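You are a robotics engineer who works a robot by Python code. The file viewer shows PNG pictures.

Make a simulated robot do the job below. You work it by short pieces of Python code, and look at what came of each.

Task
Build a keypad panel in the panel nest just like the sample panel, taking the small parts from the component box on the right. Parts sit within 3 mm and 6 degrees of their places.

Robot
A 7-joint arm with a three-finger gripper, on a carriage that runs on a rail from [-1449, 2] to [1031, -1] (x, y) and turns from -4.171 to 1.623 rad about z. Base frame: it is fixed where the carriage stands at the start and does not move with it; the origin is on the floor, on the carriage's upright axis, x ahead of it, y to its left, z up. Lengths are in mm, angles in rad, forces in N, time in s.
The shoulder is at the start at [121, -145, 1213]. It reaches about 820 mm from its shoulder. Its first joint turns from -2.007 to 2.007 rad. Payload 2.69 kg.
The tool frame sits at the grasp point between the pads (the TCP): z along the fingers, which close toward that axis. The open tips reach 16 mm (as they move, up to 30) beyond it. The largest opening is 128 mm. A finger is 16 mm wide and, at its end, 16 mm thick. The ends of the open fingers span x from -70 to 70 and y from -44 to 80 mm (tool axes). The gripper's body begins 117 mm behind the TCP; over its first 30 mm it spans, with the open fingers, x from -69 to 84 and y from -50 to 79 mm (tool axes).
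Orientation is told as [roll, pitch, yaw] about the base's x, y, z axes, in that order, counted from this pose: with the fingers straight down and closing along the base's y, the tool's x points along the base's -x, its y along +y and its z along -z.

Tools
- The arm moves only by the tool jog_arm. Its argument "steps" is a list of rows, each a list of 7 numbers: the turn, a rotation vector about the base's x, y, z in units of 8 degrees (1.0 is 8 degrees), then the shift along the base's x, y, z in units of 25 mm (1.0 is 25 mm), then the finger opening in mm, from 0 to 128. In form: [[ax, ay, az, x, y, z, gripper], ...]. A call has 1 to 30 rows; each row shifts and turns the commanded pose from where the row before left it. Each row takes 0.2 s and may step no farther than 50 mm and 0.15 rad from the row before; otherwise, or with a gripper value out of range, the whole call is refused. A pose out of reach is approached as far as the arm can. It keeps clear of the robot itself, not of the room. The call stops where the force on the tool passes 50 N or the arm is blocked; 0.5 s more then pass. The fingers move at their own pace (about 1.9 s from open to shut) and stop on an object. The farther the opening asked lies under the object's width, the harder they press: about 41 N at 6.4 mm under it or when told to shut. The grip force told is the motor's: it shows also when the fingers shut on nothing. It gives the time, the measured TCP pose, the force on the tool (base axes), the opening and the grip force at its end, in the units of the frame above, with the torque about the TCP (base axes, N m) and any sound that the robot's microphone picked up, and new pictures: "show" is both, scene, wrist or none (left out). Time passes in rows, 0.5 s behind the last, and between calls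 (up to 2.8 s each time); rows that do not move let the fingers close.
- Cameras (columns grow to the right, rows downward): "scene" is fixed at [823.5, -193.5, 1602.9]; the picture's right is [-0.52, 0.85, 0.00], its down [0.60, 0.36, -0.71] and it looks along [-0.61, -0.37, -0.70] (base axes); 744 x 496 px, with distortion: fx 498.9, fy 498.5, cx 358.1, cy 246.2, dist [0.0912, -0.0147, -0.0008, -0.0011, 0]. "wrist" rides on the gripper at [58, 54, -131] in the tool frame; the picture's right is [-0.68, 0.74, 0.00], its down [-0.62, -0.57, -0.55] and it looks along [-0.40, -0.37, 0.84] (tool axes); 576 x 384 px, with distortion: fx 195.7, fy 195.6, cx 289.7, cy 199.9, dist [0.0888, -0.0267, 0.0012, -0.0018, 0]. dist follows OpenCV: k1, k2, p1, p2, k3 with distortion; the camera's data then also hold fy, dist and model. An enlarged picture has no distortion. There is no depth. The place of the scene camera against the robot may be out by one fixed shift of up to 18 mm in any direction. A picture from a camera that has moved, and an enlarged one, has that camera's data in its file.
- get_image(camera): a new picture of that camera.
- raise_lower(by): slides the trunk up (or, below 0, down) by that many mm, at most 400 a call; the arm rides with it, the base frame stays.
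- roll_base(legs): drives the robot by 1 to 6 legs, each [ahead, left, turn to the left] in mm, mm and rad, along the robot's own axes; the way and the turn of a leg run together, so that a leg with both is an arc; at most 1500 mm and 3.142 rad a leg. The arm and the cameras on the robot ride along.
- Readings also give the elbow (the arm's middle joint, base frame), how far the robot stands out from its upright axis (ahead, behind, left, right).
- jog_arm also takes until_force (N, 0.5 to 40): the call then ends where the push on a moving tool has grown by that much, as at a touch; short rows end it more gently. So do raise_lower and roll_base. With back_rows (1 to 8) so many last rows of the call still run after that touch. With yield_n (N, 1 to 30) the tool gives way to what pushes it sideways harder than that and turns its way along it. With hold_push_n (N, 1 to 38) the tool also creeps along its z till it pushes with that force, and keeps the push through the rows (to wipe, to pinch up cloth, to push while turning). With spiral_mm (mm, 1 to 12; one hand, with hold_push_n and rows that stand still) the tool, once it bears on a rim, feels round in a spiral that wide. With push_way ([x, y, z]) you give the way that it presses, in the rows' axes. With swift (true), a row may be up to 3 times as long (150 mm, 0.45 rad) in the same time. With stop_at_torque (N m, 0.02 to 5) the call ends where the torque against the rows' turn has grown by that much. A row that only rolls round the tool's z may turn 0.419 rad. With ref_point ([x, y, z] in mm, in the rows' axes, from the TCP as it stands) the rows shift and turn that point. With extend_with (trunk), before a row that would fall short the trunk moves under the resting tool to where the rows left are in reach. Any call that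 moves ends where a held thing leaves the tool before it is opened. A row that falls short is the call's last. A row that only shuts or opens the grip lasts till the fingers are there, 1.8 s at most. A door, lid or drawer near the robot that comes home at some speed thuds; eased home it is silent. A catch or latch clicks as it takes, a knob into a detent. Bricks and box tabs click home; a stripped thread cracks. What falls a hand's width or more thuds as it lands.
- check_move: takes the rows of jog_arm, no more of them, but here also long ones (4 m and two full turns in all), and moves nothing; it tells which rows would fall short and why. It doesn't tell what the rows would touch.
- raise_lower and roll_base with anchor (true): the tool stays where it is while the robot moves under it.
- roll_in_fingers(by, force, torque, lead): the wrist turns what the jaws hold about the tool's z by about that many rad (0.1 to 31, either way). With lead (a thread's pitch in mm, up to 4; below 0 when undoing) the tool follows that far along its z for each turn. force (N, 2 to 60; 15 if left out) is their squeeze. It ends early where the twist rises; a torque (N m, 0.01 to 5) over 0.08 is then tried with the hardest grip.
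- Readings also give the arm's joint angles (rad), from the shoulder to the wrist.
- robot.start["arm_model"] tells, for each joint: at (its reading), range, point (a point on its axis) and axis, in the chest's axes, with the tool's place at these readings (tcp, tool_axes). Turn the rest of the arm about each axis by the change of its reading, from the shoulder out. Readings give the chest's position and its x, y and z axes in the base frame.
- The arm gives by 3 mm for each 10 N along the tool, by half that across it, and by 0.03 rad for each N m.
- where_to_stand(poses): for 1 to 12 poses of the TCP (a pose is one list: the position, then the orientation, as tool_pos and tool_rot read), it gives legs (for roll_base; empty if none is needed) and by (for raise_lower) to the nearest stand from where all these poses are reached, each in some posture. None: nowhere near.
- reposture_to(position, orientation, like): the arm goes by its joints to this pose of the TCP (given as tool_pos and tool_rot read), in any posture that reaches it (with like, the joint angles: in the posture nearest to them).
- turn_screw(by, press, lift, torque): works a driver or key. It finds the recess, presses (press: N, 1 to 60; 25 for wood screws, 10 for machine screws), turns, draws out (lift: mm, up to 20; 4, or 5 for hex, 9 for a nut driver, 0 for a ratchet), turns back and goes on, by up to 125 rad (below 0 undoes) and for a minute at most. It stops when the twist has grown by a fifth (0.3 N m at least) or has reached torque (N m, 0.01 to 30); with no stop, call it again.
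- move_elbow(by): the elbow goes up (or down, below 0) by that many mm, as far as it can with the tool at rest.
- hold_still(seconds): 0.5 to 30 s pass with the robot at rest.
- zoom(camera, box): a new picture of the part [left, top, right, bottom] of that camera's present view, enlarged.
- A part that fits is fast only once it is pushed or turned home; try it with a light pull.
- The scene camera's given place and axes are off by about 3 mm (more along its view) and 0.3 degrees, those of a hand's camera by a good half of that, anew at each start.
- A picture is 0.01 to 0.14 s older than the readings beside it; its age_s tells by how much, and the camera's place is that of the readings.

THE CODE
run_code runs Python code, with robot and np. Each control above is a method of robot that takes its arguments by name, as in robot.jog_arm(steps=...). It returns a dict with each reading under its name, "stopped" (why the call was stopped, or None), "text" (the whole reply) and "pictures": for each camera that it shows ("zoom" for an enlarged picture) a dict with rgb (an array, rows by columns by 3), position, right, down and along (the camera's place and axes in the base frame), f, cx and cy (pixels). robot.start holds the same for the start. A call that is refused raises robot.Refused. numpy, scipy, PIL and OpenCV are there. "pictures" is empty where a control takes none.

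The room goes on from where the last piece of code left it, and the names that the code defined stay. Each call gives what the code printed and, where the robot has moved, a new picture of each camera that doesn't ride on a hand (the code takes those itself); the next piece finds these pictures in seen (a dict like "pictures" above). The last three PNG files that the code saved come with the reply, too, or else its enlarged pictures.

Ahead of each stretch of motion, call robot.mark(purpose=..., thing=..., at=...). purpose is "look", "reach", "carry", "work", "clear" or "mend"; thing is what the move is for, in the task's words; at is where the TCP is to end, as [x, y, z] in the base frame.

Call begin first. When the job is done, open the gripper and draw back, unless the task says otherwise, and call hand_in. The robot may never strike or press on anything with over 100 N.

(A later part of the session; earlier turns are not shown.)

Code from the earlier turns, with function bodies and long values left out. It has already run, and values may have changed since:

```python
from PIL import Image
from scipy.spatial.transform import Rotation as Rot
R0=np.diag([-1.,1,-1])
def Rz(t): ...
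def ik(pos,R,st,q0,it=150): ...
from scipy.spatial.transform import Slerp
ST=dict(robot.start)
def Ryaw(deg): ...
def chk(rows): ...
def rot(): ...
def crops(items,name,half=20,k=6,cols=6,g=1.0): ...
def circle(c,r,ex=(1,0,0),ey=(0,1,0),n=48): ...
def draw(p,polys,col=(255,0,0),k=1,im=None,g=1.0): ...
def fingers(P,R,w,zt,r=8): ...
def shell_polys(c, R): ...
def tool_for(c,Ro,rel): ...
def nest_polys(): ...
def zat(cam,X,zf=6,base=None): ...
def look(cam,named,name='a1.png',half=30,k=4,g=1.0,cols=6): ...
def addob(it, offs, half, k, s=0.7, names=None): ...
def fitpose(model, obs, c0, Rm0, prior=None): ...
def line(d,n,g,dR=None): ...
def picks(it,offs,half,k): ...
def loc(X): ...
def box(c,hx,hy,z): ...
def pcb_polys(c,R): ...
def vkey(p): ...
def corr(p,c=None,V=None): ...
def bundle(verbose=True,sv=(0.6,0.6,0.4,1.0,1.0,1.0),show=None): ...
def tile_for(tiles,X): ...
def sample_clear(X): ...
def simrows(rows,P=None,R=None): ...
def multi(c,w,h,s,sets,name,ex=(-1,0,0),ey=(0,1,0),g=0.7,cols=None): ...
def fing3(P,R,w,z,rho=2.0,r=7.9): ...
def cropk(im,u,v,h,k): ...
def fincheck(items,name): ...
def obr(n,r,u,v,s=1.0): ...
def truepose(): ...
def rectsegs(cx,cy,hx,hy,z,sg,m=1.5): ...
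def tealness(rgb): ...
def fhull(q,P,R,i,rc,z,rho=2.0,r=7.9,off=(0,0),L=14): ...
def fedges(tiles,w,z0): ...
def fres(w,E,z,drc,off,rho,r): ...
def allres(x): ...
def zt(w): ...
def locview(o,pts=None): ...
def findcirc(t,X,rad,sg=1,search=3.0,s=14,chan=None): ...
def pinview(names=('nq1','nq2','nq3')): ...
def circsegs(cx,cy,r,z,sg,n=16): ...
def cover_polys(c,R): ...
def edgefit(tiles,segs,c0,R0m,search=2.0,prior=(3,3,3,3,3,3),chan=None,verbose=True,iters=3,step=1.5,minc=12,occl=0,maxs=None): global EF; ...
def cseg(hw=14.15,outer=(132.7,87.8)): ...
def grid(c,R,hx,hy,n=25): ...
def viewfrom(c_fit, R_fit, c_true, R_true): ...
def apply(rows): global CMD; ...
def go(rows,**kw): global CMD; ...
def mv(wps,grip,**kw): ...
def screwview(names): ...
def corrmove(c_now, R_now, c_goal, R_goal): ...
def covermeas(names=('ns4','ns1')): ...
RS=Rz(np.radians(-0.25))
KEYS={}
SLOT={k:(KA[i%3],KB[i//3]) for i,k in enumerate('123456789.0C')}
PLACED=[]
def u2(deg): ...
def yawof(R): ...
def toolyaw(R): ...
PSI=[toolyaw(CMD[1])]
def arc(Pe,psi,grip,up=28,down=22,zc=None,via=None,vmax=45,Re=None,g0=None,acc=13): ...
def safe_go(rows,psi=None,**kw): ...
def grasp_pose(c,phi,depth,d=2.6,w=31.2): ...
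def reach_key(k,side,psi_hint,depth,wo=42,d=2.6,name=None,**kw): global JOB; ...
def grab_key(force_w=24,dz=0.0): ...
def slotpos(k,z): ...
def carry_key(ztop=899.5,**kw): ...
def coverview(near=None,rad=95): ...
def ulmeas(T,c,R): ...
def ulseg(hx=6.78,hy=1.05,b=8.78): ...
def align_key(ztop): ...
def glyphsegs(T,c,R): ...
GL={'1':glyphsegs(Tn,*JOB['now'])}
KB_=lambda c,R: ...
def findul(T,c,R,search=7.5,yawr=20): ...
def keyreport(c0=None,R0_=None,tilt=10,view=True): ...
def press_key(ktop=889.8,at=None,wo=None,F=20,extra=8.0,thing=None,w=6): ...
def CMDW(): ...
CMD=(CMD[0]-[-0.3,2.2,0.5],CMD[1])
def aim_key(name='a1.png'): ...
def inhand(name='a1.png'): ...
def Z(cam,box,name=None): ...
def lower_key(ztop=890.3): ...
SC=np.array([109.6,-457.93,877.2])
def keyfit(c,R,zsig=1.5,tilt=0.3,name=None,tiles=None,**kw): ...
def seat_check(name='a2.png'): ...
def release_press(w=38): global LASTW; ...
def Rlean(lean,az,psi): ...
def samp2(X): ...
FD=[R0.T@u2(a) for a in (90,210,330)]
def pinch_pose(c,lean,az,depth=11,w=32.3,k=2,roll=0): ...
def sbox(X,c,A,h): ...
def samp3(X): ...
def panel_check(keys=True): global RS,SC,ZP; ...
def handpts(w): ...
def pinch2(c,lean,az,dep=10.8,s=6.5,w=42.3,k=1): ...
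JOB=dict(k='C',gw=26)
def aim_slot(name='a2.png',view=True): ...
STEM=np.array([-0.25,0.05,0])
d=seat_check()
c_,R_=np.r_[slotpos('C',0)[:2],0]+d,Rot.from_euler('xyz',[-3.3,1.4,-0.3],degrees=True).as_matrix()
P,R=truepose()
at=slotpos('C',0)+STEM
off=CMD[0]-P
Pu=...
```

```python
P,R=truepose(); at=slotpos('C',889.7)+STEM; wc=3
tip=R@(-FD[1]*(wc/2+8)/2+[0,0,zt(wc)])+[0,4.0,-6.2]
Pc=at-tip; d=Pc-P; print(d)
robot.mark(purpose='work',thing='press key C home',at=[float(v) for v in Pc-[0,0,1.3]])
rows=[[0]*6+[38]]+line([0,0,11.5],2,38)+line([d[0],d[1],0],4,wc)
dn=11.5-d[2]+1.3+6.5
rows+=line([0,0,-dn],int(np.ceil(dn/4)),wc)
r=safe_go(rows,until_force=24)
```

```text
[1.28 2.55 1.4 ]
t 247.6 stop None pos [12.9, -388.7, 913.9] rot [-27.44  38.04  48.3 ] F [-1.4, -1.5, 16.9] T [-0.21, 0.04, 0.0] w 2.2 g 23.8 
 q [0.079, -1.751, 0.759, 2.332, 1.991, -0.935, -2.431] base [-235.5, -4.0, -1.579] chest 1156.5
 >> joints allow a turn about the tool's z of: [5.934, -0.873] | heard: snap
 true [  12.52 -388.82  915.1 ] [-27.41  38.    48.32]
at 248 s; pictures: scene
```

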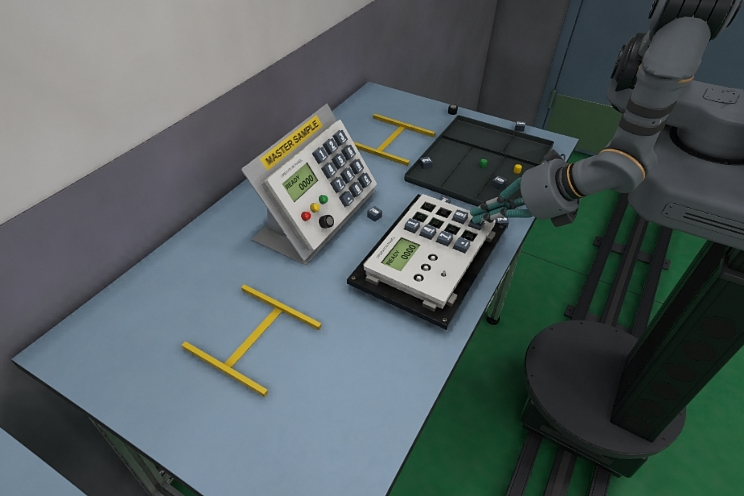

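```python
PLACED.append('C')
def gpose(c,phi,psi,lean,dep,d,w=31.2):
    # dep: depth of the single finger's end; the body leans away from the single finger
    R=Rlean(lean,phi+180,psi); f=R0.T@u2(phi-psi); r=w/2+8
    return c+(r-d)*u2(phi)-[0,0,dep]-R@(f*r+[0,0,zt(w)]),R
c3_,y3=KEYS['3']; phi=y3-90; psi=phi-90+120; print(psi)
G,RG=gpose(c3_,phi,psi,6,3.0,2.6); PH=G+[0,0,19]
def iksim(rows):
    q=np.array(ST['joint angles']); out=[]
    for P,R in simrows(rows,CMD[0],CMD[1]):
        q,e,er=ik(P,R,(-235.5,-1.579,1156),q); out.append(np.r_[q,e])
    return np.round(out,2)
for name,wps in dict(
  direct=[(CMD[0]+[0,0,34],None),(np.array([-30,-450,960.]),Rlean(40,96,45)),(np.array([-150,-575,945.]),Rlean(14,120,0)),(PH+[0,0,22],RG),(PH,None)],
  late=[(CMD[0]+[0,0,34],None),(np.array([-50,-500,960.]),Rlean(44,100,40)),(np.array([-150,-610,950.]),Rlean(32,115,10)),(PH+[0,0,26],RG),(PH,None)]).items():
    rows=mv(wps,[3,40,40,40,40],vmax=45,wmax=0.147,blend=[22,70,60,18],acc=13); chk(rows); print(iksim(rows))
```

```text
-12.859532406190056
15 rows: would fall short: row 9 (row 9: joint 7 at its end (1 is at the shoulder); short by 5.0 mm and 0.017 rad; another posture of the arm reaches the last pose; with extend_with the robot looks for a place from which the rows are in reach)
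[[ 0.07 -1.75  0.73  2.34  2.   -0.93 -2.45  0.  ]
 [ 0.06 -1.72  0.65  2.38  2.04 -0.94 -2.52  0.01]
 [ 0.17 -1.72  0.57  2.41  1.94 -0.88 -2.49  0.01]
 [ 0.34 -1.71  0.51  2.42  1.73 -0.78 -2.43  0.05]
 [ 0.41 -1.62  0.47  2.4   1.67 -0.66 -2.47  0.02]
 [ 0.43 -1.49  0.44  2.37  1.67 -0.53 -2.57  0.05]
 [ 0.41 -1.32  0.42  2.35  1.72 -0.4  -2.71  0.  ]
 [ 0.33 -1.07  0.39  2.35  1.84 -0.27 -2.93  0.01]
 [-0.32  0.08  0.33  2.46  1.44 -0.01 -3.    1.2 ]
 [-0.44  0.4   0.4   2.28  0.35  0.24 -2.09  0.02]
 [-0.4   0.42  0.48  2.13  0.26  0.41 -2.02  0.03]
 [-0.37  0.42  0.6   1.94  0.08  0.56 -1.84  0.  ]
 [-0.34  0.41  0.7   1.8  -0.01  0.66 -1.74  0.02]
 [-0.33  0.41  0.76  1.78 -0.01  0.64 -1.73  0.  ]
 [-0.33  0.41  0.77  1.78  0.    0.62 -1.73  0.05]]
16 rows: every row is in reach
[[ 0.07 -1.75  0.73  2.34  2.   -0.93 -2.45  0.  ]
 [ 0.06 -1.72  0.65  2.38  2.04 -0.94 -2.52  0.01]
 [ 0.2  -1.74  0.6   2.4   1.89 -0.9  -2.44  0.02]
 [ 0.39 -1.74  0.57  2.4   1.64 -0.84 -2.32  0.06]
 [ 0.59 -1.73  0.57  2.37  1.37 -0.78 -2.18  0.  ]
 [ 0.67 -1.64  0.55  2.31  1.22 -0.63 -2.17  0.03]
 [ 0.75 -1.55  0.55  2.24  1.08 -0.46 -2.16  0.03]
 [ 0.82 -1.46  0.57  2.14  0.95 -0.28 -2.14  0.03]
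 [ 0.9  -1.4   0.62  2.01  0.85 -0.09 -2.12  0.03]
 [ 0.73 -1.14  0.59  2.04  0.87  0.02 -2.17  0.01]
 [ 0.28 -0.51  0.52  2.15  0.72  0.12 -2.14  0.04]
 [-0.04 -0.02  0.55  2.08  0.33  0.31 -1.91  0.  ]
 [-0.11  0.09  0.62  1.94  0.08  0.51 -1.72  0.  ]
 [-0.12  0.11  0.69  1.82 -0.02  0.65 -1.63  0.03]
 [-0.12  0.11  0.74  1.82  0.    0.6  -1.64  0.  ]
 [-0.12  0.11  0.75  1.83  0.01  0.58 -1.64  0.05]]
at 248 s; pictures: scene
```

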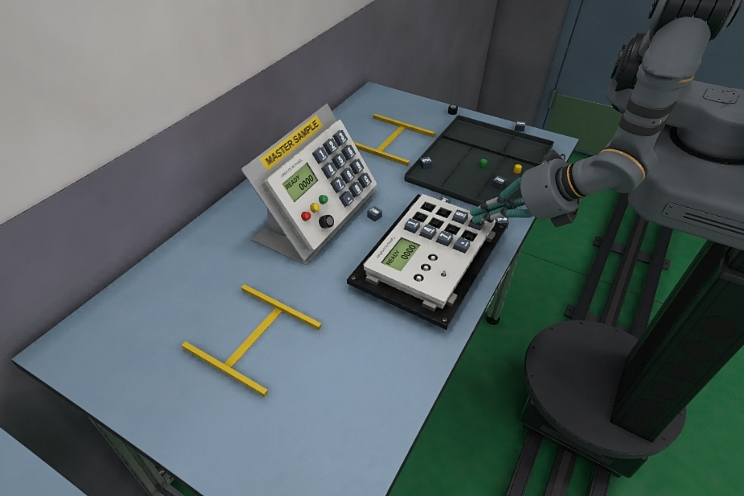

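```python
JOB=dict(k='3',side=-90,psi=psi,depth=6,wo=40,d=2.6,gw=24.5)
robot.mark(purpose='reach',thing='key 3',at=[float(v) for v in G])
r=go(rows); PSI[0]=psi
T=[zat('wrist',c3_,6)]; zz=zat('scene',c3_)
c2,R2=keyfit(c3_,Rz(np.radians(y3)),name='a1.png',tiles=T,zsig=1.0); GL['3']=glyphsegs(T,c2,R2); print(c2-c3_,yawof(R2))
Tw3=[zat('wrist',c3_+[0,-12,-3],3.5)]
Wl=[np.array([[-260,y,z],[-130,y,z]]) for y,z in [(-632,839),(-635,839),(-632,824.5)]]
Image.fromarray(draw(Tw3[0],Wl+KB_(c2,R2),k=2,g=0.7)).save('a1.png'); Image.fromarray(draw(zz,Wl,k=2,g=0.7)).save('a2.png')
```

```text
t 251.4 stop None pos [-200.3, -612.8, 886.6] rot [ -2.98  -5.1  -12.89] F [0.2, 0.0, -0.2] T [-0.01, 0.0, -0.02] w 39.9 g 0.1 
 q [-0.052, 0.024, 0.749, 1.822, 0.002, 0.583, -1.602] base [-235.5, -4.0, -1.579] chest 1154.0
 >> joints allow a turn about the tool's z of: [4.887, -1.571]
 true [-202.01 -613.05  884.96] [ -3.06  -4.95 -12.77]
edgefit n 162 med 0.28 inl 1.0 c [-198.44 -615.69  842.94] rpy [ 0.7   0.47 47.25] sd [0.13 0.18 0.38 0.34 0.44 0.24]
[-3.21  0.25  0.44] 47.25468744766386
at 251 s; pictures: scene, a1.png, a2.png
```

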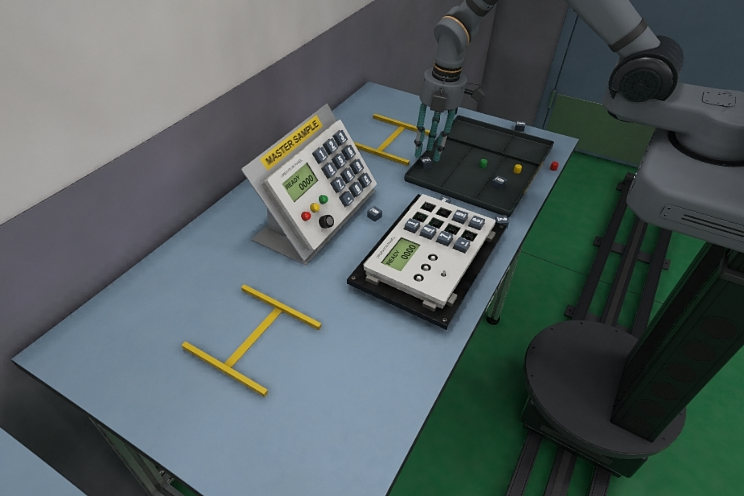

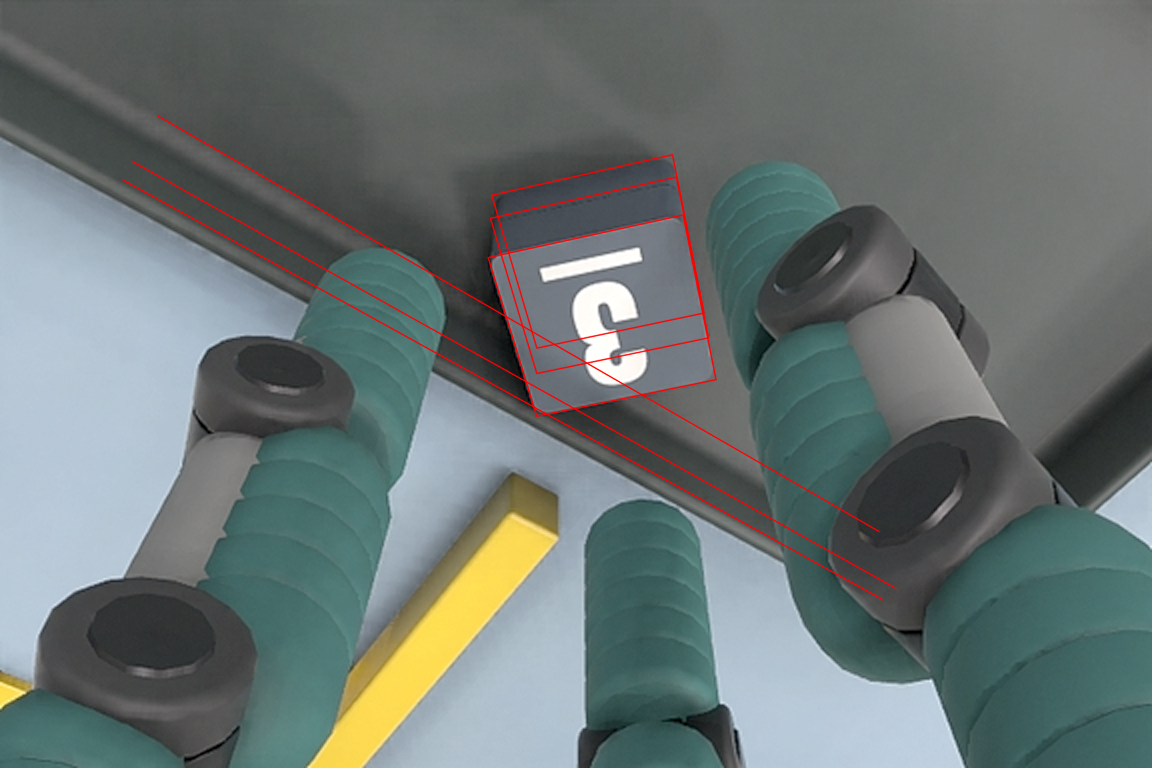

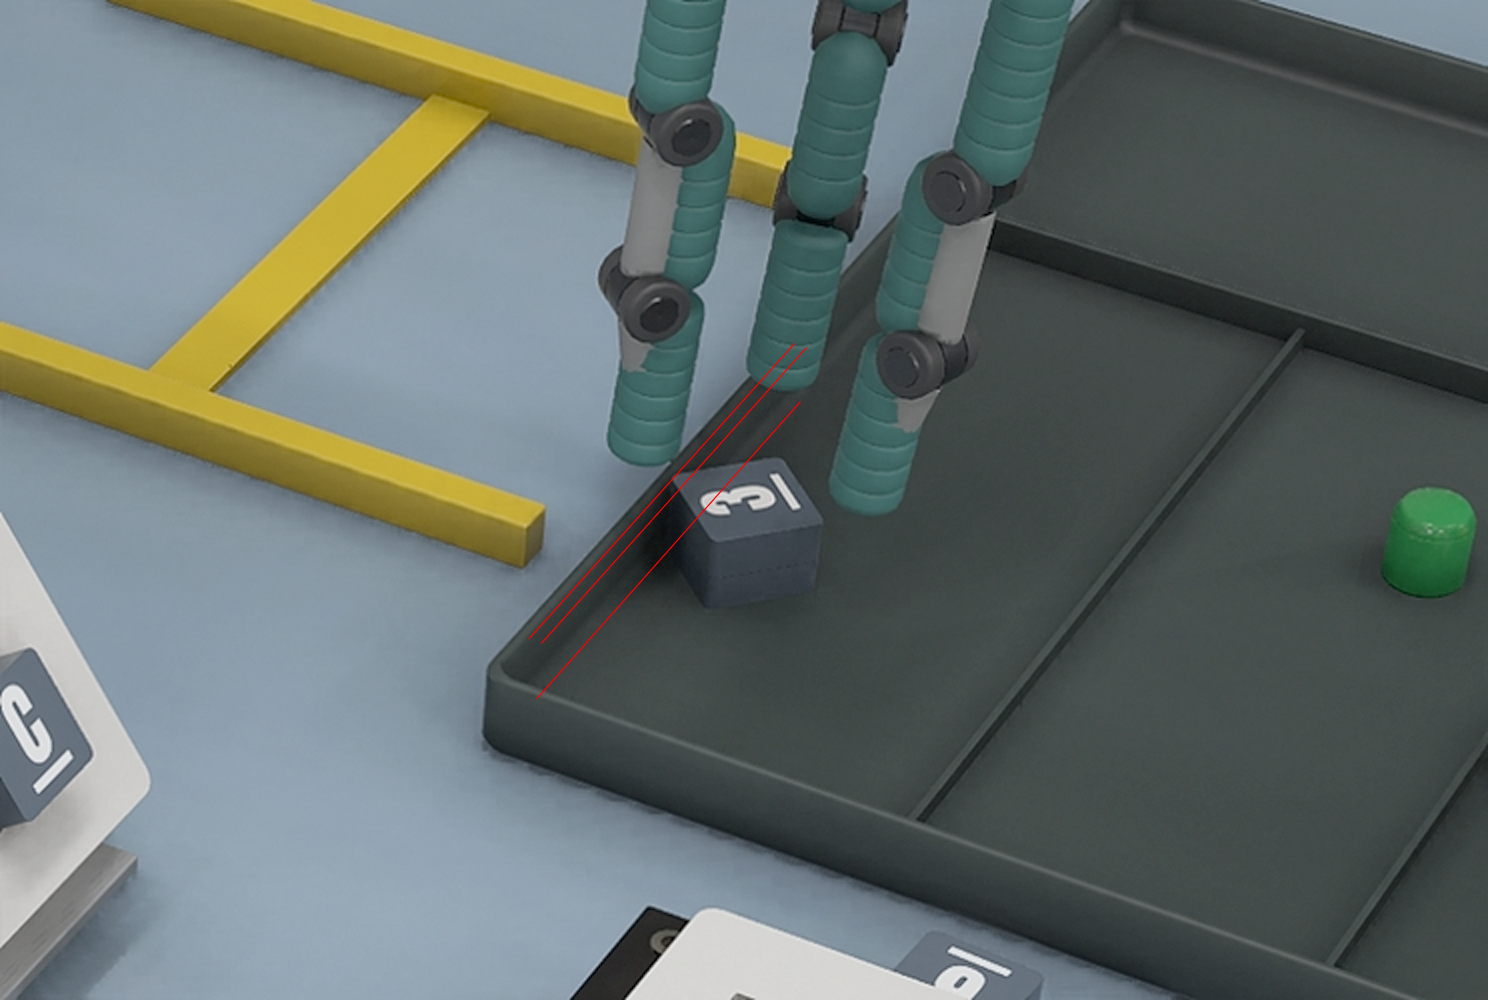

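```python
y2=yawof(R2); G2,_=gpose(c2,y2-90,psi,6,3.1,2.6); P,R=truepose(); d=G2-P; print(d)
Pe=CMD[0]+d
r=go(mv([(np.r_[Pe[:2],Pe[2]+9],None),(Pe,None)],40,vmax=8,acc=6,blend=4),until_force=3)
def inhand2(c,Rk,name='a1.png',zsig=1.0):
    T=[zat('wrist',c,5)]; c2,R2=keyfit(c,Rk,zsig=zsig,tilt=0.3,tiles=T)
    c2,R2=edgefit(T,GL[JOB['k']]+rectsegs(0,0,12.87,12.87,0,0,m=2.5),c2,R2,search=0.6,prior=(3,3,1.5,2,2,10),iters=2,minc=5,step=0.8)
    Image.fromarray(draw(T[0],KB_(c2,R2),g=0.8)).save(name); P,R=truepose(); JOB['rel']=(R.T@(c2-P),R.T@R2); JOB['yaw']=yawof(R2); w=ST['width']
    print('finger ends in key frame',[np.round(R2.T@(P+R@(FD[k]*(w/2+8)+[0,0,zt(w)])-c2),1) for k in range(3)],'w',w,'F',ST['grasp_force']); return c2,R2
c3,R3=inhand2(c2,R2)
```

```text
[ -0.48   1.11 -18.58]
t 252.7 stop None pos [-198.3, -610.9, 866.9] rot [ -3.04  -5.04 -12.78] F [0.1, 0.4, -0.3] T [-0.01, -0.01, 0.0] w 39.9 g 0.0 
 q [-0.052, 0.021, 0.792, 1.833, 0.037, 0.518, -1.602] base [-235.5, -4.0, -1.579] chest 1154.1
 >> joints allow a turn about the tool's z of: [4.887, -1.571]
 true [-200.29 -611.28  868.12] [ -3.08  -5.15 -12.77]
edgefit n 162 med 0.27 inl 0.99 c [-197.5  -615.43  844.32] rpy [ 0.6   0.38 47.28] sd [0.14 0.19 0.35 0.27 0.29 0.26]
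edgefit n 280 med 0.18 inl 1.0 c [-197.5  -615.42  844.31] rpy [ 0.4   0.13 47.29] sd [0.17 0.22 0.41 0.53 0.43 0.25]
finger ends in key frame [array([25.4, 15.6, -7. ]), array([-23. ,  15.7,  -7.1]), array([  1. , -26. ,  -2.4])] w 39.9 F 0.0
at 253 s; pictures: scene, a1.png
```

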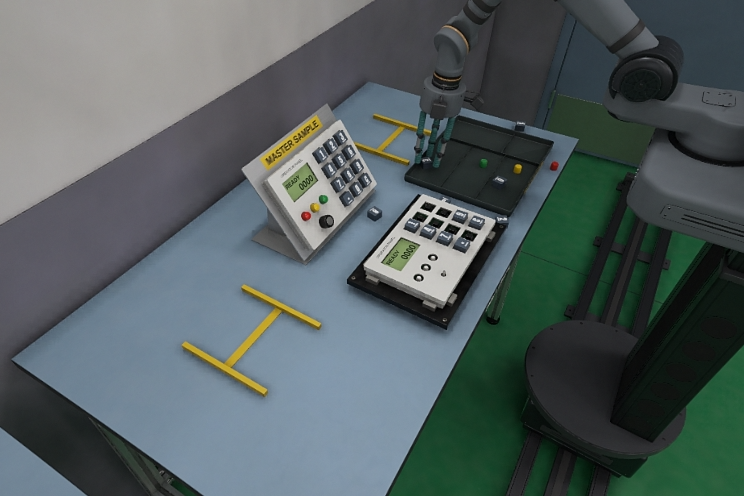

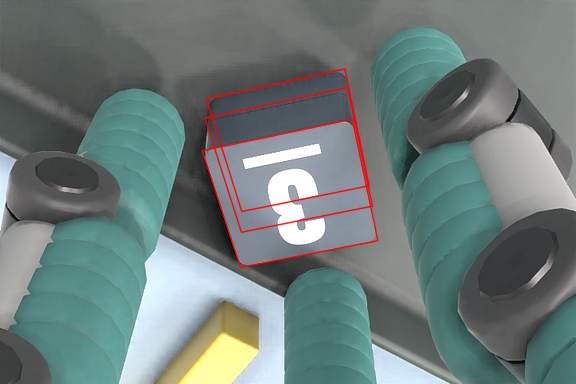

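```python
r=go(line(np.r_[(-1.0*u2(47.3))[:2],-1.1],1,40)+line([0,0,0],1,40)+[[0]*6+[24.5]])
c4,R4=inhand2(c3,R3)
```

```text
t 254.2 stop None pos [-200.5, -611.6, 867.1] rot [ -3.27  -5.44 -12.61] F [0.1, -0.1, 3.0] T [-0.02, 0.0, 0.04] w 32.0 g 38.9 
 q [-0.047, 0.019, 0.792, 1.836, 0.052, 0.51, -1.618] base [-235.5, -4.0, -1.579] chest 1154.1
 >> mean force: [1.22, -0.01, 2.26] | joints allow a turn about the tool's z of: [4.887, -1.571]
 true [-200.27 -612.17  866.13] [ -3.41  -5.44 -12.6 ]
edgefit n 119 med 0.34 inl 1.0 c [-197.2  -615.49  842.58] rpy [ 0.44  0.11 47.36] sd [0.22 0.36 0.62 0.29 0.27 0.3 ]
edgefit n 243 med 0.24 inl 1.0 c [-197.18 -615.48  842.53] rpy [ 0.38  0.32 47.22] sd [0.23 0.32 0.58 0.59 0.48 0.29]
finger ends in key frame [array([21. , 13.1, -6.8]), array([-20.5,  13.1,  -6.9]), array([  0.2, -22.6,  -2.6])] w 32.0 F 38.9
at 254 s; pictures: scene, a1.png
```

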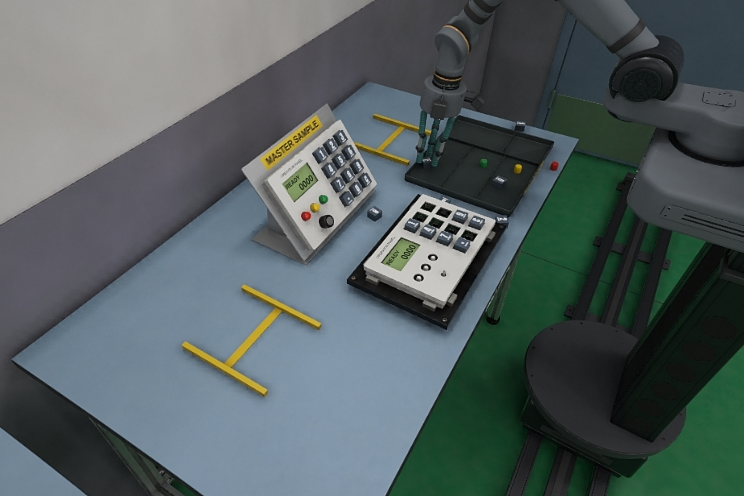

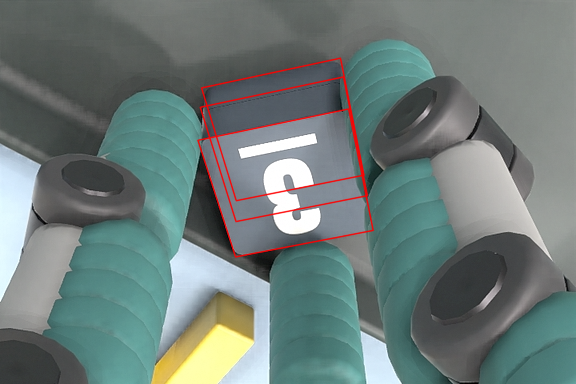

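```python
def arc2(Pe,Re,dpsi,grip,up=32,down=22,zc=950,via=None,g0=None,vmax=45,acc=13,wmax=0.147):
    P0,Rs=CMD; A=P0+[0,0,up]; B=Pe+[0,0,down]; d=B-A; L=np.linalg.norm(d[:2]); pts=[A]
    if via is not None: pts+=[np.array(v,float) for v in via]
    else:
        f=min(0.35,45/max(L,1))
        if A[2]<zc-8: pts.append(np.r_[(A+f*d)[:2],zc])
        if B[2]<zc-8: pts.append(np.r_[(B-max(f,0.3)*d)[:2],max(zc-8,B[2])])
    pts+=[B,Pe]; X=np.array(pts); s=np.r_[0,np.cumsum(np.linalg.norm(np.diff(X[:-1],axis=0),axis=1))]; s=np.r_[s/s[-1],1]
    sl=Slerp([0,1],Rot.from_matrix([Rs,Rz(np.radians(-dpsi))@Re])); Rf=lambda f:Rz(np.radians(f*dpsi))@sl(min(f,1)).as_matrix(); wps=[]
    for i,(x,f) in enumerate(zip(X,s)):
        if i and abs((f-s[i-1])*dpsi)>150: wps.append(((x+X[i-1])/2,Rf((f+s[i-1])/2)))
        wps.append((x,Rf(f)))
    G=[g0 if g0 is not None else grip]+[grip]*(len(wps)-1)
    return mv(wps,G,vmax=vmax,wmax=wmax,blend=[0.7*up]+[70]*(len(wps)-3)+[0.75*down],acc=acc)
def carry2(ztop=899.5,dpsi=None,**kw):
    k=JOB['k']; Pt,Rt=tool_for(slotpos(k,ztop)+STEM,RS,JOB['rel']); dpsi=-((JOB['yaw']+180)%360-180) if dpsi is None else dpsi
    robot.mark(purpose='carry',thing='key '+k+' to its switch',at=[float(v) for v in Pt-[0,0,ztop-892.5]])
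    r=safe_go(arc2(Pt,Rt,dpsi,JOB['gw'],**dict(dict(up=35),**kw)),PSI[0]+dpsi)
    if r is None or r['stopped']: return False
    return aim_slot()
carry2()
```

```text
t 256.9 stop None pos [11.4, -509.3, 921.8] rot [ -3.09  -5.73 -59.93] F [-0.5, 1.1, -0.7] T [-0.04, -0.05, -0.02] w 32.0 g 38.4 
 q [-0.653, 0.166, 0.545, 2.047, -0.25, 0.52, -0.068] base [-235.5, -4.0, -1.579] chest 1154.0
 >> joints allow a turn about the tool's z of: [3.316, -3.142]
 true [  10.87 -509.8   922.75] [ -3.26  -5.76 -59.94]
edgefit n 232 med 0.28 inl 1.0 c [ 107.67 -457.27  876.08] rpy [-0.11  0.1  -0.06] sd [0.05 0.05 0.1  0.08 0.05 0.03]
view [ 1.71 -0.9   1.05  1.98 -1.76 -2.58]
edgefit n 93 med 0.08 inl 1.0 c [  12.47 -515.23  899.97] rpy [-0.57 -0.18  0.03] sd [0.07 0.2  0.3  0.41 0.32 0.32]
edgefit n 331 med 0.28 inl 1.0 c [  12.35 -515.64  899.1 ] rpy [-0.6  -0.49  0.04] sd [0.04 0.08 0.11 0.39 0.59 0.3 ]
scene edges 111 shift by scene [-0.02 -0.07 -0.12]
slip in hand [-0.02 -0.68 -0.9 ] 0.3
KEY base off stem [  1.38  -1.19 881.1 ] rpy [-0.6  -0.49  0.04] cmd-true [-1.22  0.44 -0.53]
at 257 s; pictures: scene, a2.png
```

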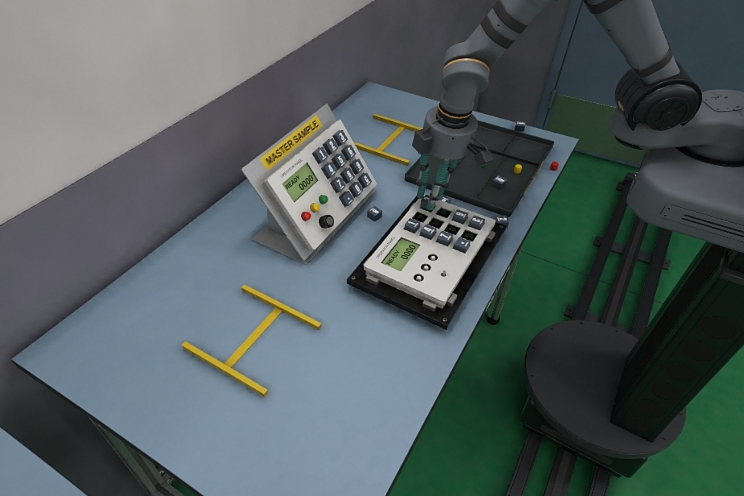

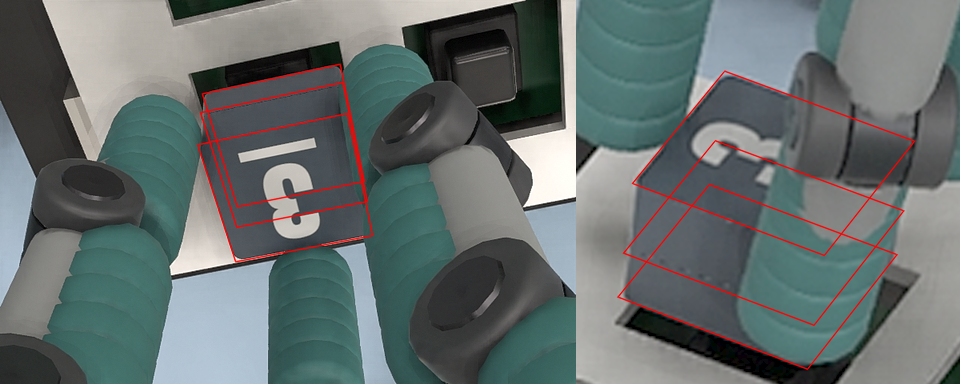

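```python
r=lower_key(ztop=891.5); aim_slot()
```

```text
t 258.3 stop stopped in row 5: the force on the tool changed by as much as was asked; the commanded pose now lies on the row's line, as far along as the tool got pos [9.3, -509.3, 920.0] rot [ -3.09  -5.9  -59.99] F [0.0, -0.3, 0.0] T [0.04, 0.0, 0.0] w 32.0 g 38.9 
 q [-0.651, 0.168, 0.55, 2.056, -0.248, 0.504, -0.066] base [-235.5, -4.0, -1.579] chest 1154.0
 >> joints allow a turn about the tool's z of: [3.316, -3.142] | stopped in row 5: the force on the tool changed by as much as was asked; the commanded pose now lies on the row's line, as far along as the tool got
 true [   9.83 -509.09  921.05] [ -3.13  -5.79 -60.02]
edgefit n 217 med 0.27 inl 1.0 c [ 109.08 -457.61  878.01] rpy [-0.05 -0.07 -0.13] sd [0.06 0.05 0.1  0.08 0.06 0.03]
view [ 0.74 -0.46 -0.68  0.92  1.14 -1.45]
edgefit n 94 med 0.04 inl 1.0 c [  10.03 -514.71  895.75] rpy [ 0.3  -0.42 -0.11] sd [0.07 0.21 0.3  0.4  0.28 0.31]
edgefit n 335 med 0.26 inl 1.0 c [  10.07 -514.7   895.68] rpy [ 0.04 -0.3  -0.07] sd [0.04 0.08 0.11 0.3  0.51 0.28]
scene edges 114 shift by scene [-0.02 -0.09 -0.14]
slip in hand [-0.01 -0.05 -0.14] -0.1
KEY base off stem [ -0.96  -0.05 877.68] rpy [ 0.04 -0.3  -0.07] cmd-true [-1.04  0.17  0.37]
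at 258 s; pictures: scene, a2.png
```

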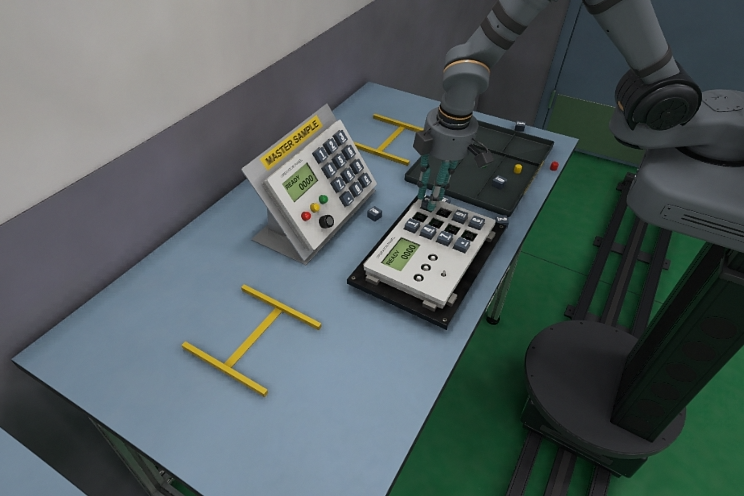

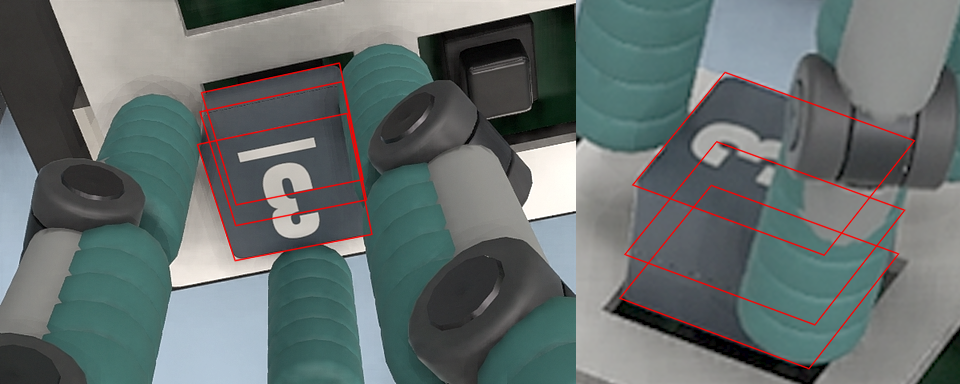

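```python
r=lower_key(ztop=891.5); aim_slot()
```

```text
t 259.9 stop stopped in row 4: the force on the tool changed by as much as was asked; the commanded pose now lies on the row's line, as far along as the tool got pos [11.2, -509.7, 918.2] rot [ -3.09  -5.79 -59.99] F [0.0, 0.3, 1.0] T [0.01, 0.02, -0.01] w 32.0 g 38.9 
 q [-0.651, 0.166, 0.555, 2.054, -0.246, 0.501, -0.065] base [-235.5, -4.0, -1.579] chest 1154.0
 >> joints allow a turn about the tool's z of: [3.316, -3.142] | stopped in row 4: the force on the tool changed by as much as was asked; the commanded pose now lies on the row's line, as far along as the tool got
 true [   9.54 -508.87  918.46] [ -3.07  -5.68 -59.88]
edgefit n 215 med 0.26 inl 1.0 c [ 108.2  -456.85  877.09] rpy [ 0.07 -0.03 -0.01] sd [0.05 0.05 0.09 0.08 0.06 0.03]
view [ 1.6  -0.73  0.11 -1.18  0.57 -3.39]
edgefit n 95 med 0.03 inl 0.99 c [  10.49 -515.04  894.01] rpy [ 0.14 -0.32 -0.08] sd [0.07 0.19 0.28 0.27 0.28 0.31]
edgefit n 339 med 0.26 inl 1.0 c [  10.55 -514.95  894.08] rpy [-0.06 -0.38 -0.07] sd [0.04 0.08 0.11 0.3  0.52 0.28]
scene edges 115 shift by scene [-0.01 -0.05 -0.07]
slip in hand [0.01 0.02 0.02] -0.0
KEY base off stem [ -0.45  -0.33 876.08] rpy [-0.06 -0.38 -0.07] cmd-true [-0.69  0.35 -0.21]
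at 260 s; pictures: scene, a2.png
```

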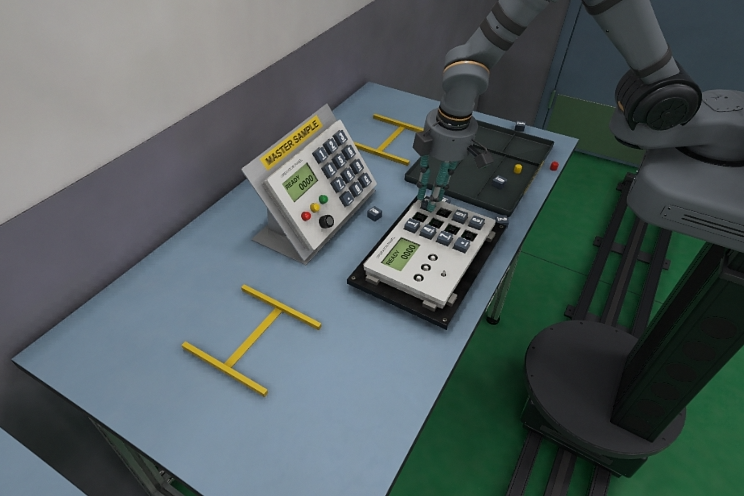

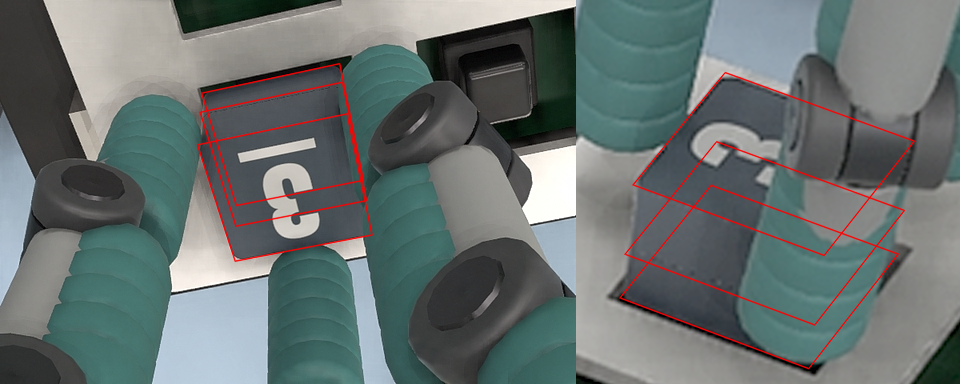

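```python
def press_key(ktop=889.7,at=None,wo=None,F=20,extra=8.0,thing=None,w=6,dpsi=0):
    P,R=truepose(); at=slotpos(JOB['k'],0)+STEM if at is None else at; wo=wo or CMDW(); w0=ST['width']
    low=min((P+R@(f*(w0/2+8)+[0,0,zt(w0)]))[2] for f in FD)-8*np.hypot(R[0,2],R[1,2])
    zc=ktop+zt(w); up=max(0,ktop+1.8-low)
    robot.mark(purpose='work',thing='press '+(thing or 'key '+JOB['k'])+' home',at=[float(at[0]),float(at[1]),float(zc-1.4)])
    Ru=Ryaw(PSI[0]+dpsi); dR=Ru@CMD[1].T; ang=Rot.from_matrix(dR).magnitude()
    z2=max(P[2]+up,ktop+1.8+29.4) if ang>0.02 else P[2]+up
    d=np.r_[(at-P)[:2],z2-P[2]-up]
    rows=(line([0,0,up],2 if up>5 else 1,wo) if up>0.3 else [])+line(d,max(3,int(np.ceil(ang/0.14))),w,dR)
    dn=z2-zc+1.4+extra; PSI[0]+=dpsi
    return go(rows+line([0,0,-dn],int(np.ceil(dn/4)),w),until_force=F+8)
release_press(38)
```

```text
t 260.8 stop None pos [11.4, -509.6, 918.1] rot [ -3.67  -5.79 -59.93] F [-0.6, -0.1, 0.1] T [0.01, 0.01, 0.0] w 38.2 g 0.0 
 q [-0.66, 0.171, 0.557, 2.054, -0.267, 0.501, -0.042] base [-235.5, -4.0, -1.579] chest 1154.0
 >> mean force: [0.05, 0.02, 0.27] | joints allow a turn about the tool's z of: [3.316, -3.142]
 true [  10.33 -508.37  917.75] [ -3.58  -5.73 -59.92]
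edgefit n 223 med 0.3 inl 1.0 c [ 108.95 -456.5   876.39] rpy [ 0.05 -0.04 -0.09] sd [0.05 0.05 0.1  0.08 0.06 0.03]
view [ 0.81 -1.24  0.83 -0.87  0.63 -2.09]
edgefit n 143 med 0.31 inl 0.98 c [  11.61 -513.28  891.27] rpy [ 1.11  0.03 -0.75] sd [0.07 0.29 0.45 0.4  0.28 0.3 ]
edgefit n 345 med 0.29 inl 1.0 c [  11.46 -513.95  890.2 ] rpy [ 0.3   0.57 -0.86] sd [0.04 0.12 0.19 0.28 0.64 0.28]
key off slot [  0.09   0.75 890.2 ] yaw -0.9
t 262.9 stop None pos [9.7, -514.8, 913.5] rot [ -0.63  -0.34 -60.22] F [-2.1, 2.1, 19.8] T [0.11, -0.01, 0.02] w 6.0 g 0.0 
 q [-0.592, 0.119, 0.637, 1.892, -0.195, 0.707, -0.225] base [-235.5, -4.0, -1.579] chest 1153.8
 >> joints allow a turn about the tool's z of: [3.491, -2.967] | heard: snap
 true [   9.66 -512.48  914.3 ] [ -0.47  -0.33 -60.18]
at 263 s; pictures: scene, a2.png
```

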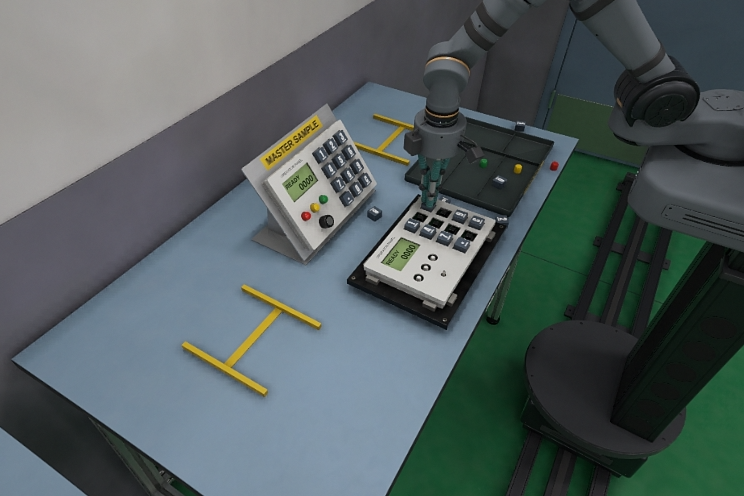

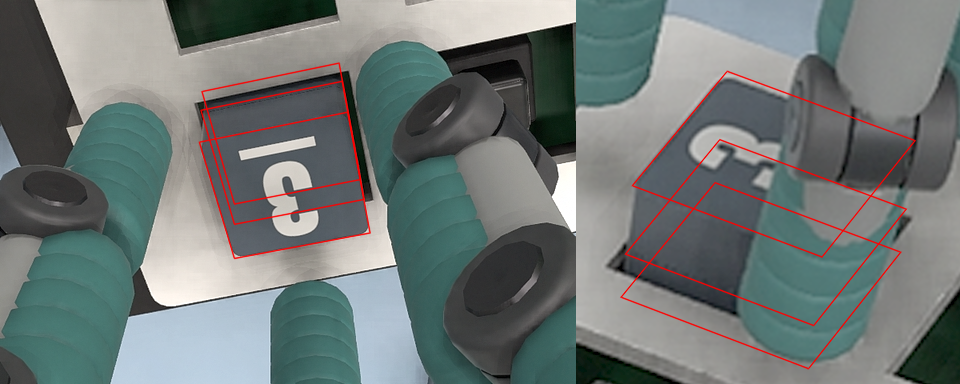

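```python
def pinch3(c,phi,psi,lean,dep,s,w=32.3):
    R=Rlean(lean,phi+180,psi); f=R0.T@u2(phi-psi)
    return c-[0,0,dep]+s*u2(phi)-R@(-f*(w/2+8)/2+[0,0,zt(w)]),R
c6,y6=KEYS['6']; phi=y6+90; psi=phi-210
G,RG=pinch3(c6,phi,psi,18,8.5,1.0); print(G,psi,PLACED)
JOB=dict(k='6',side=90,psi=psi,wo=42,gw=25.5)
robot.mark(purpose='reach',thing='key 6',at=[float(v) for v in G])
rows=arc2(G+[0,0,23],RG,psi-PSI[0],42,up=32,down=30,via=[(-35,-510,950)],g0=6)
r=safe_go(rows,psi)
T=[zat('wrist',c6,6)]
c2,R2=keyfit(c6,Rz(np.radians(y6)),tiles=T,zsig=1.0); GL['6']=glyphsegs(T,c2,R2); print(c2-c6,yawof(R2))
Wl=[np.array([[x,-560,z],[x,-460,z]]) for x,z in [(-113,839),(-49.6,850)]]
Image.fromarray(draw(zat('wrist',c6,3),Wl+KB_(c2,R2),k=2,g=0.7)).save('a1.png')
```

```text
[ -75.82 -509.39  861.72] -33.973680159927426 ['1', '4', '7', '.', '9', 'C', '3']
t 265.2 stop None pos [-74.2, -509.0, 885.2] rot [ -9.57  15.18 -35.18] F [0.0, 0.9, -0.9] T [-0.01, -0.01, 0.0] w 42.4 g 0.0 
 q [-0.545, 0.058, 0.747, 1.915, -0.641, 0.799, -0.34] base [-235.5, -4.0, -1.579] chest 1153.1
 >> joints allow a turn about the tool's z of: [4.014, -2.618]
 true [ -76.93 -509.32  883.25] [ -9.64  15.31 -35.23]
edgefit n 102 med 0.28 inl 0.99 c [ -73.39 -509.51  838.5 ] rpy [ 0.11 -0.04 86.36] sd [0.12 0.34 0.73 0.3  0.34 0.3 ]
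[-1.02  0.12 -0.2 ] 86.3569581652014
at 265 s; pictures: scene, a1.png
```

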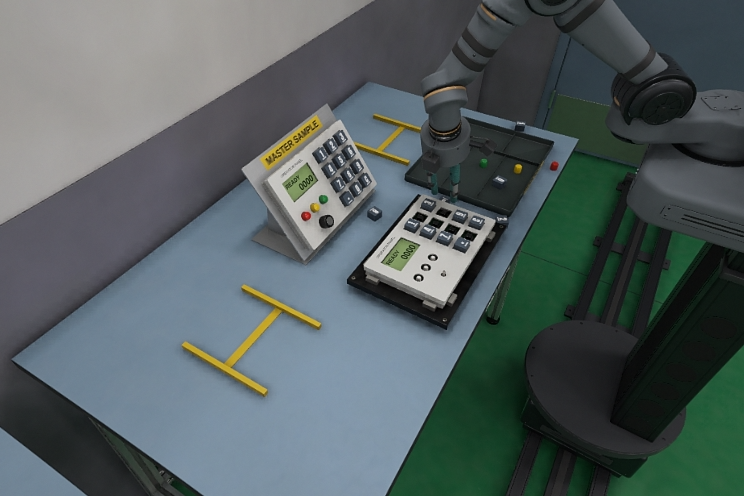

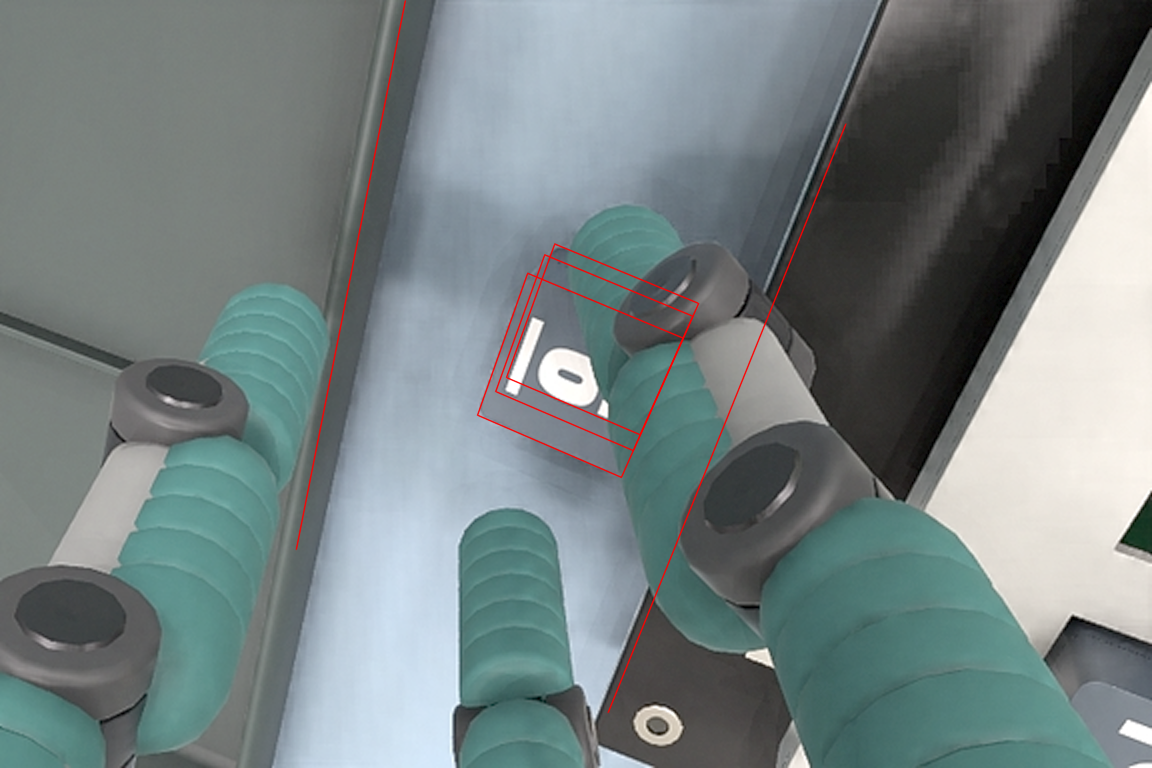

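```python
G2,_=pinch3(c2,yawof(R2)+90,psi,18,8.0,0.5); P,R=truepose(); d=G2-P; print(d)
Pe=CMD[0]+d
r=go(mv([(np.r_[Pe[:2],Pe[2]+10],None),(Pe,None)],40,vmax=9,acc=6,blend=4),until_force=4)
if not r['stopped']:
    r=go([[0]*6+[25.5]]); c3,R3=inhand2(c2,R2)
```

```text
[  0.59  -0.01 -21.23]
t 266.6 stop None pos [-74.8, -508.7, 861.9] rot [ -9.51  15.3  -35.18] F [0.6, -0.9, 0.3] T [0.0, -0.01, -0.01] w 39.6 g 0.0 
 q [-0.545, 0.058, 0.808, 1.906, -0.654, 0.744, -0.288] base [-235.5, -4.0, -1.579] chest 1153.0
 >> joints allow a turn about the tool's z of: [4.014, -2.618]
 true [ -76.01 -510.27  863.4 ] [ -9.59  15.27 -35.23]
t 267.8 stop None pos [-74.6, -508.6, 862.0] rot [ -9.51  15.24 -35.24] F [0.6, 0.3, 0.0] T [0.02, 0.0, -0.01] w 32.0 g 31.6 
 q [-0.545, 0.058, 0.808, 1.908, -0.654, 0.744, -0.288] base [-235.5, -4.0, -1.579] chest 1153.0
 >> mean force: [0.05, 0.03, -0.13] | joints allow a turn about the tool's z of: [4.014, -2.618]
 true [ -75.77 -510.19  863.5 ] [ -9.59  15.26 -35.21]
edgefit n 81 med 0.23 inl 0.98 c [ -73.96 -510.73  838.96] rpy [ 0.14 -0.01 86.64] sd [0.16 0.41 0.82 0.3  0.3  0.4 ]
edgefit n 167 med 0.18 inl 0.99 c [ -73.92 -510.62  839.19] rpy [ 0.1  -0.34 86.54] sd [0.12 0.33 0.7  0.87 0.97 0.42]
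finger ends in key frame [array([20.8, -0.7, -7.4]), array([ 0.4, 33.7,  3.9]), array([-20.8,  -0.4,  -6.9])] w 32.0 F 31.6
at 268 s; pictures: scene, a1.png
```

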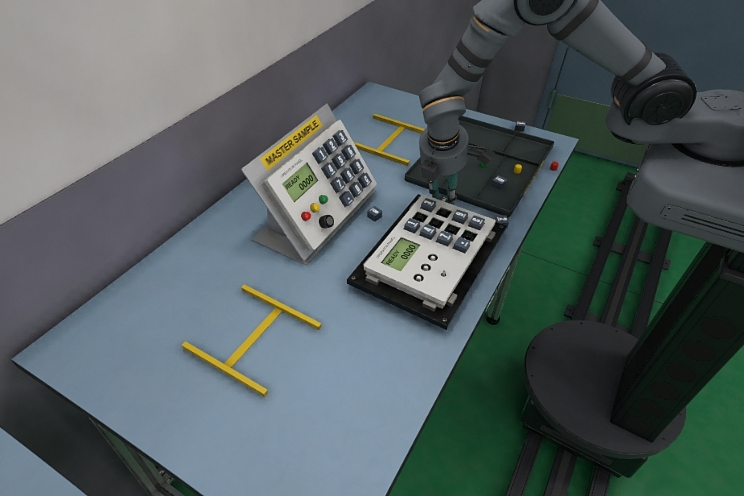

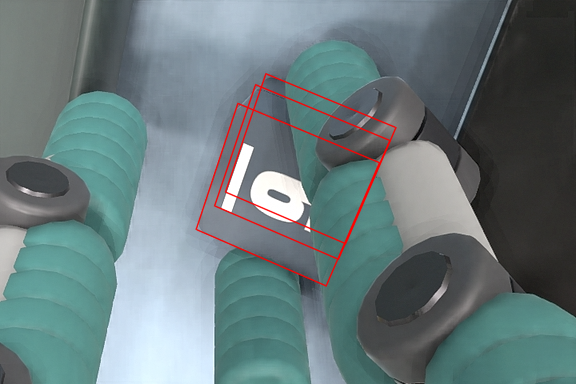

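```python
def keyclear(rows):
    # least distance of the held key's corners and the finger ends from the panel and its keys
    Kp=JOB['rel'][0]+np.array([[a,b,-18] for a in (-13,0,13) for b in (-13,0,13)])@JOB['rel'][1].T; out=[]
    for P,R in simrows(rows,CMD[0],CMD[1]):
        X=P+Kp@R.T; d=[sbox(X,SC-[0,0,15],RS,np.array([130,88,15])).min(),sbox(X,np.array([110,-458.6,835]),np.eye(3),np.array([161,110,15])).min()]
        d+=[sbox(X,slotpos(k,880),RS,np.array([13,13,8.5])).min() for k in PLACED if k in SLOT]; out.append(round(min(d)))
    return out
Pt,Rt=tool_for(slotpos('6',899.5)+STEM,RS,JOB['rel'])
kw=dict(up=62,down=20,via=[(-45,-500,955)])
print(keyclear(arc2(Pt,Rt,-86.5,25.5,**kw)))
carry2(**kw)
```

```text
[9, 9, 32, 32, 30, 30, 31, 28, 24, 21, 19, 17, 16, 15, 10, 4]
t 271.5 stop None pos [11.9, -475.4, 924.2] rot [ -10.2    14.84 -122.1 ] F [0.1, 0.2, 0.4] T [-0.04, 0.03, -0.01] w 32.0 g 31.2 
 q [-0.632, 0.218, 0.763, 1.635, -0.213, 1.223, 0.529] base [-235.5, -4.0, -1.579] chest 1153.1
 >> joints allow a turn about the tool's z of: [2.618, -3.665]
 true [  12.16 -474.67  923.66] [ -10.07   14.7  -122.14]
edgefit n 170 med 0.2 inl 1.0 c [ 109.69 -456.85  877.67] rpy [-0.04  0.01 -0.16] sd [0.06 0.1  0.14 0.14 0.11 0.05]
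view [-0.17 -1.29 -0.5   0.64 -0.18 -0.82]
edgefit n 96 med 0.04 inl 0.98 c [  11.4  -477.79  898.88] rpy [-0.07  0.38 -0.3 ] sd [0.17 0.06 0.29 0.29 0.28 0.33]
edgefit n 324 med 0.18 inl 1.0 c [  11.45 -477.79  898.9 ] rpy [-0.17  0.49 -0.27] sd [0.08 0.03 0.12 0.7  0.5  0.33]
scene edges 148 shift by scene [ 0.02 -0.01  0.03]
slip in hand [ 0.04 -0.02  0.04] 0.0
KEY base off stem [  0.03  -1.2  880.91] rpy [-0.17  0.49 -0.27] cmd-true [-0.29  1.09  0.65]
at 271 s; pictures: scene, a2.png
```

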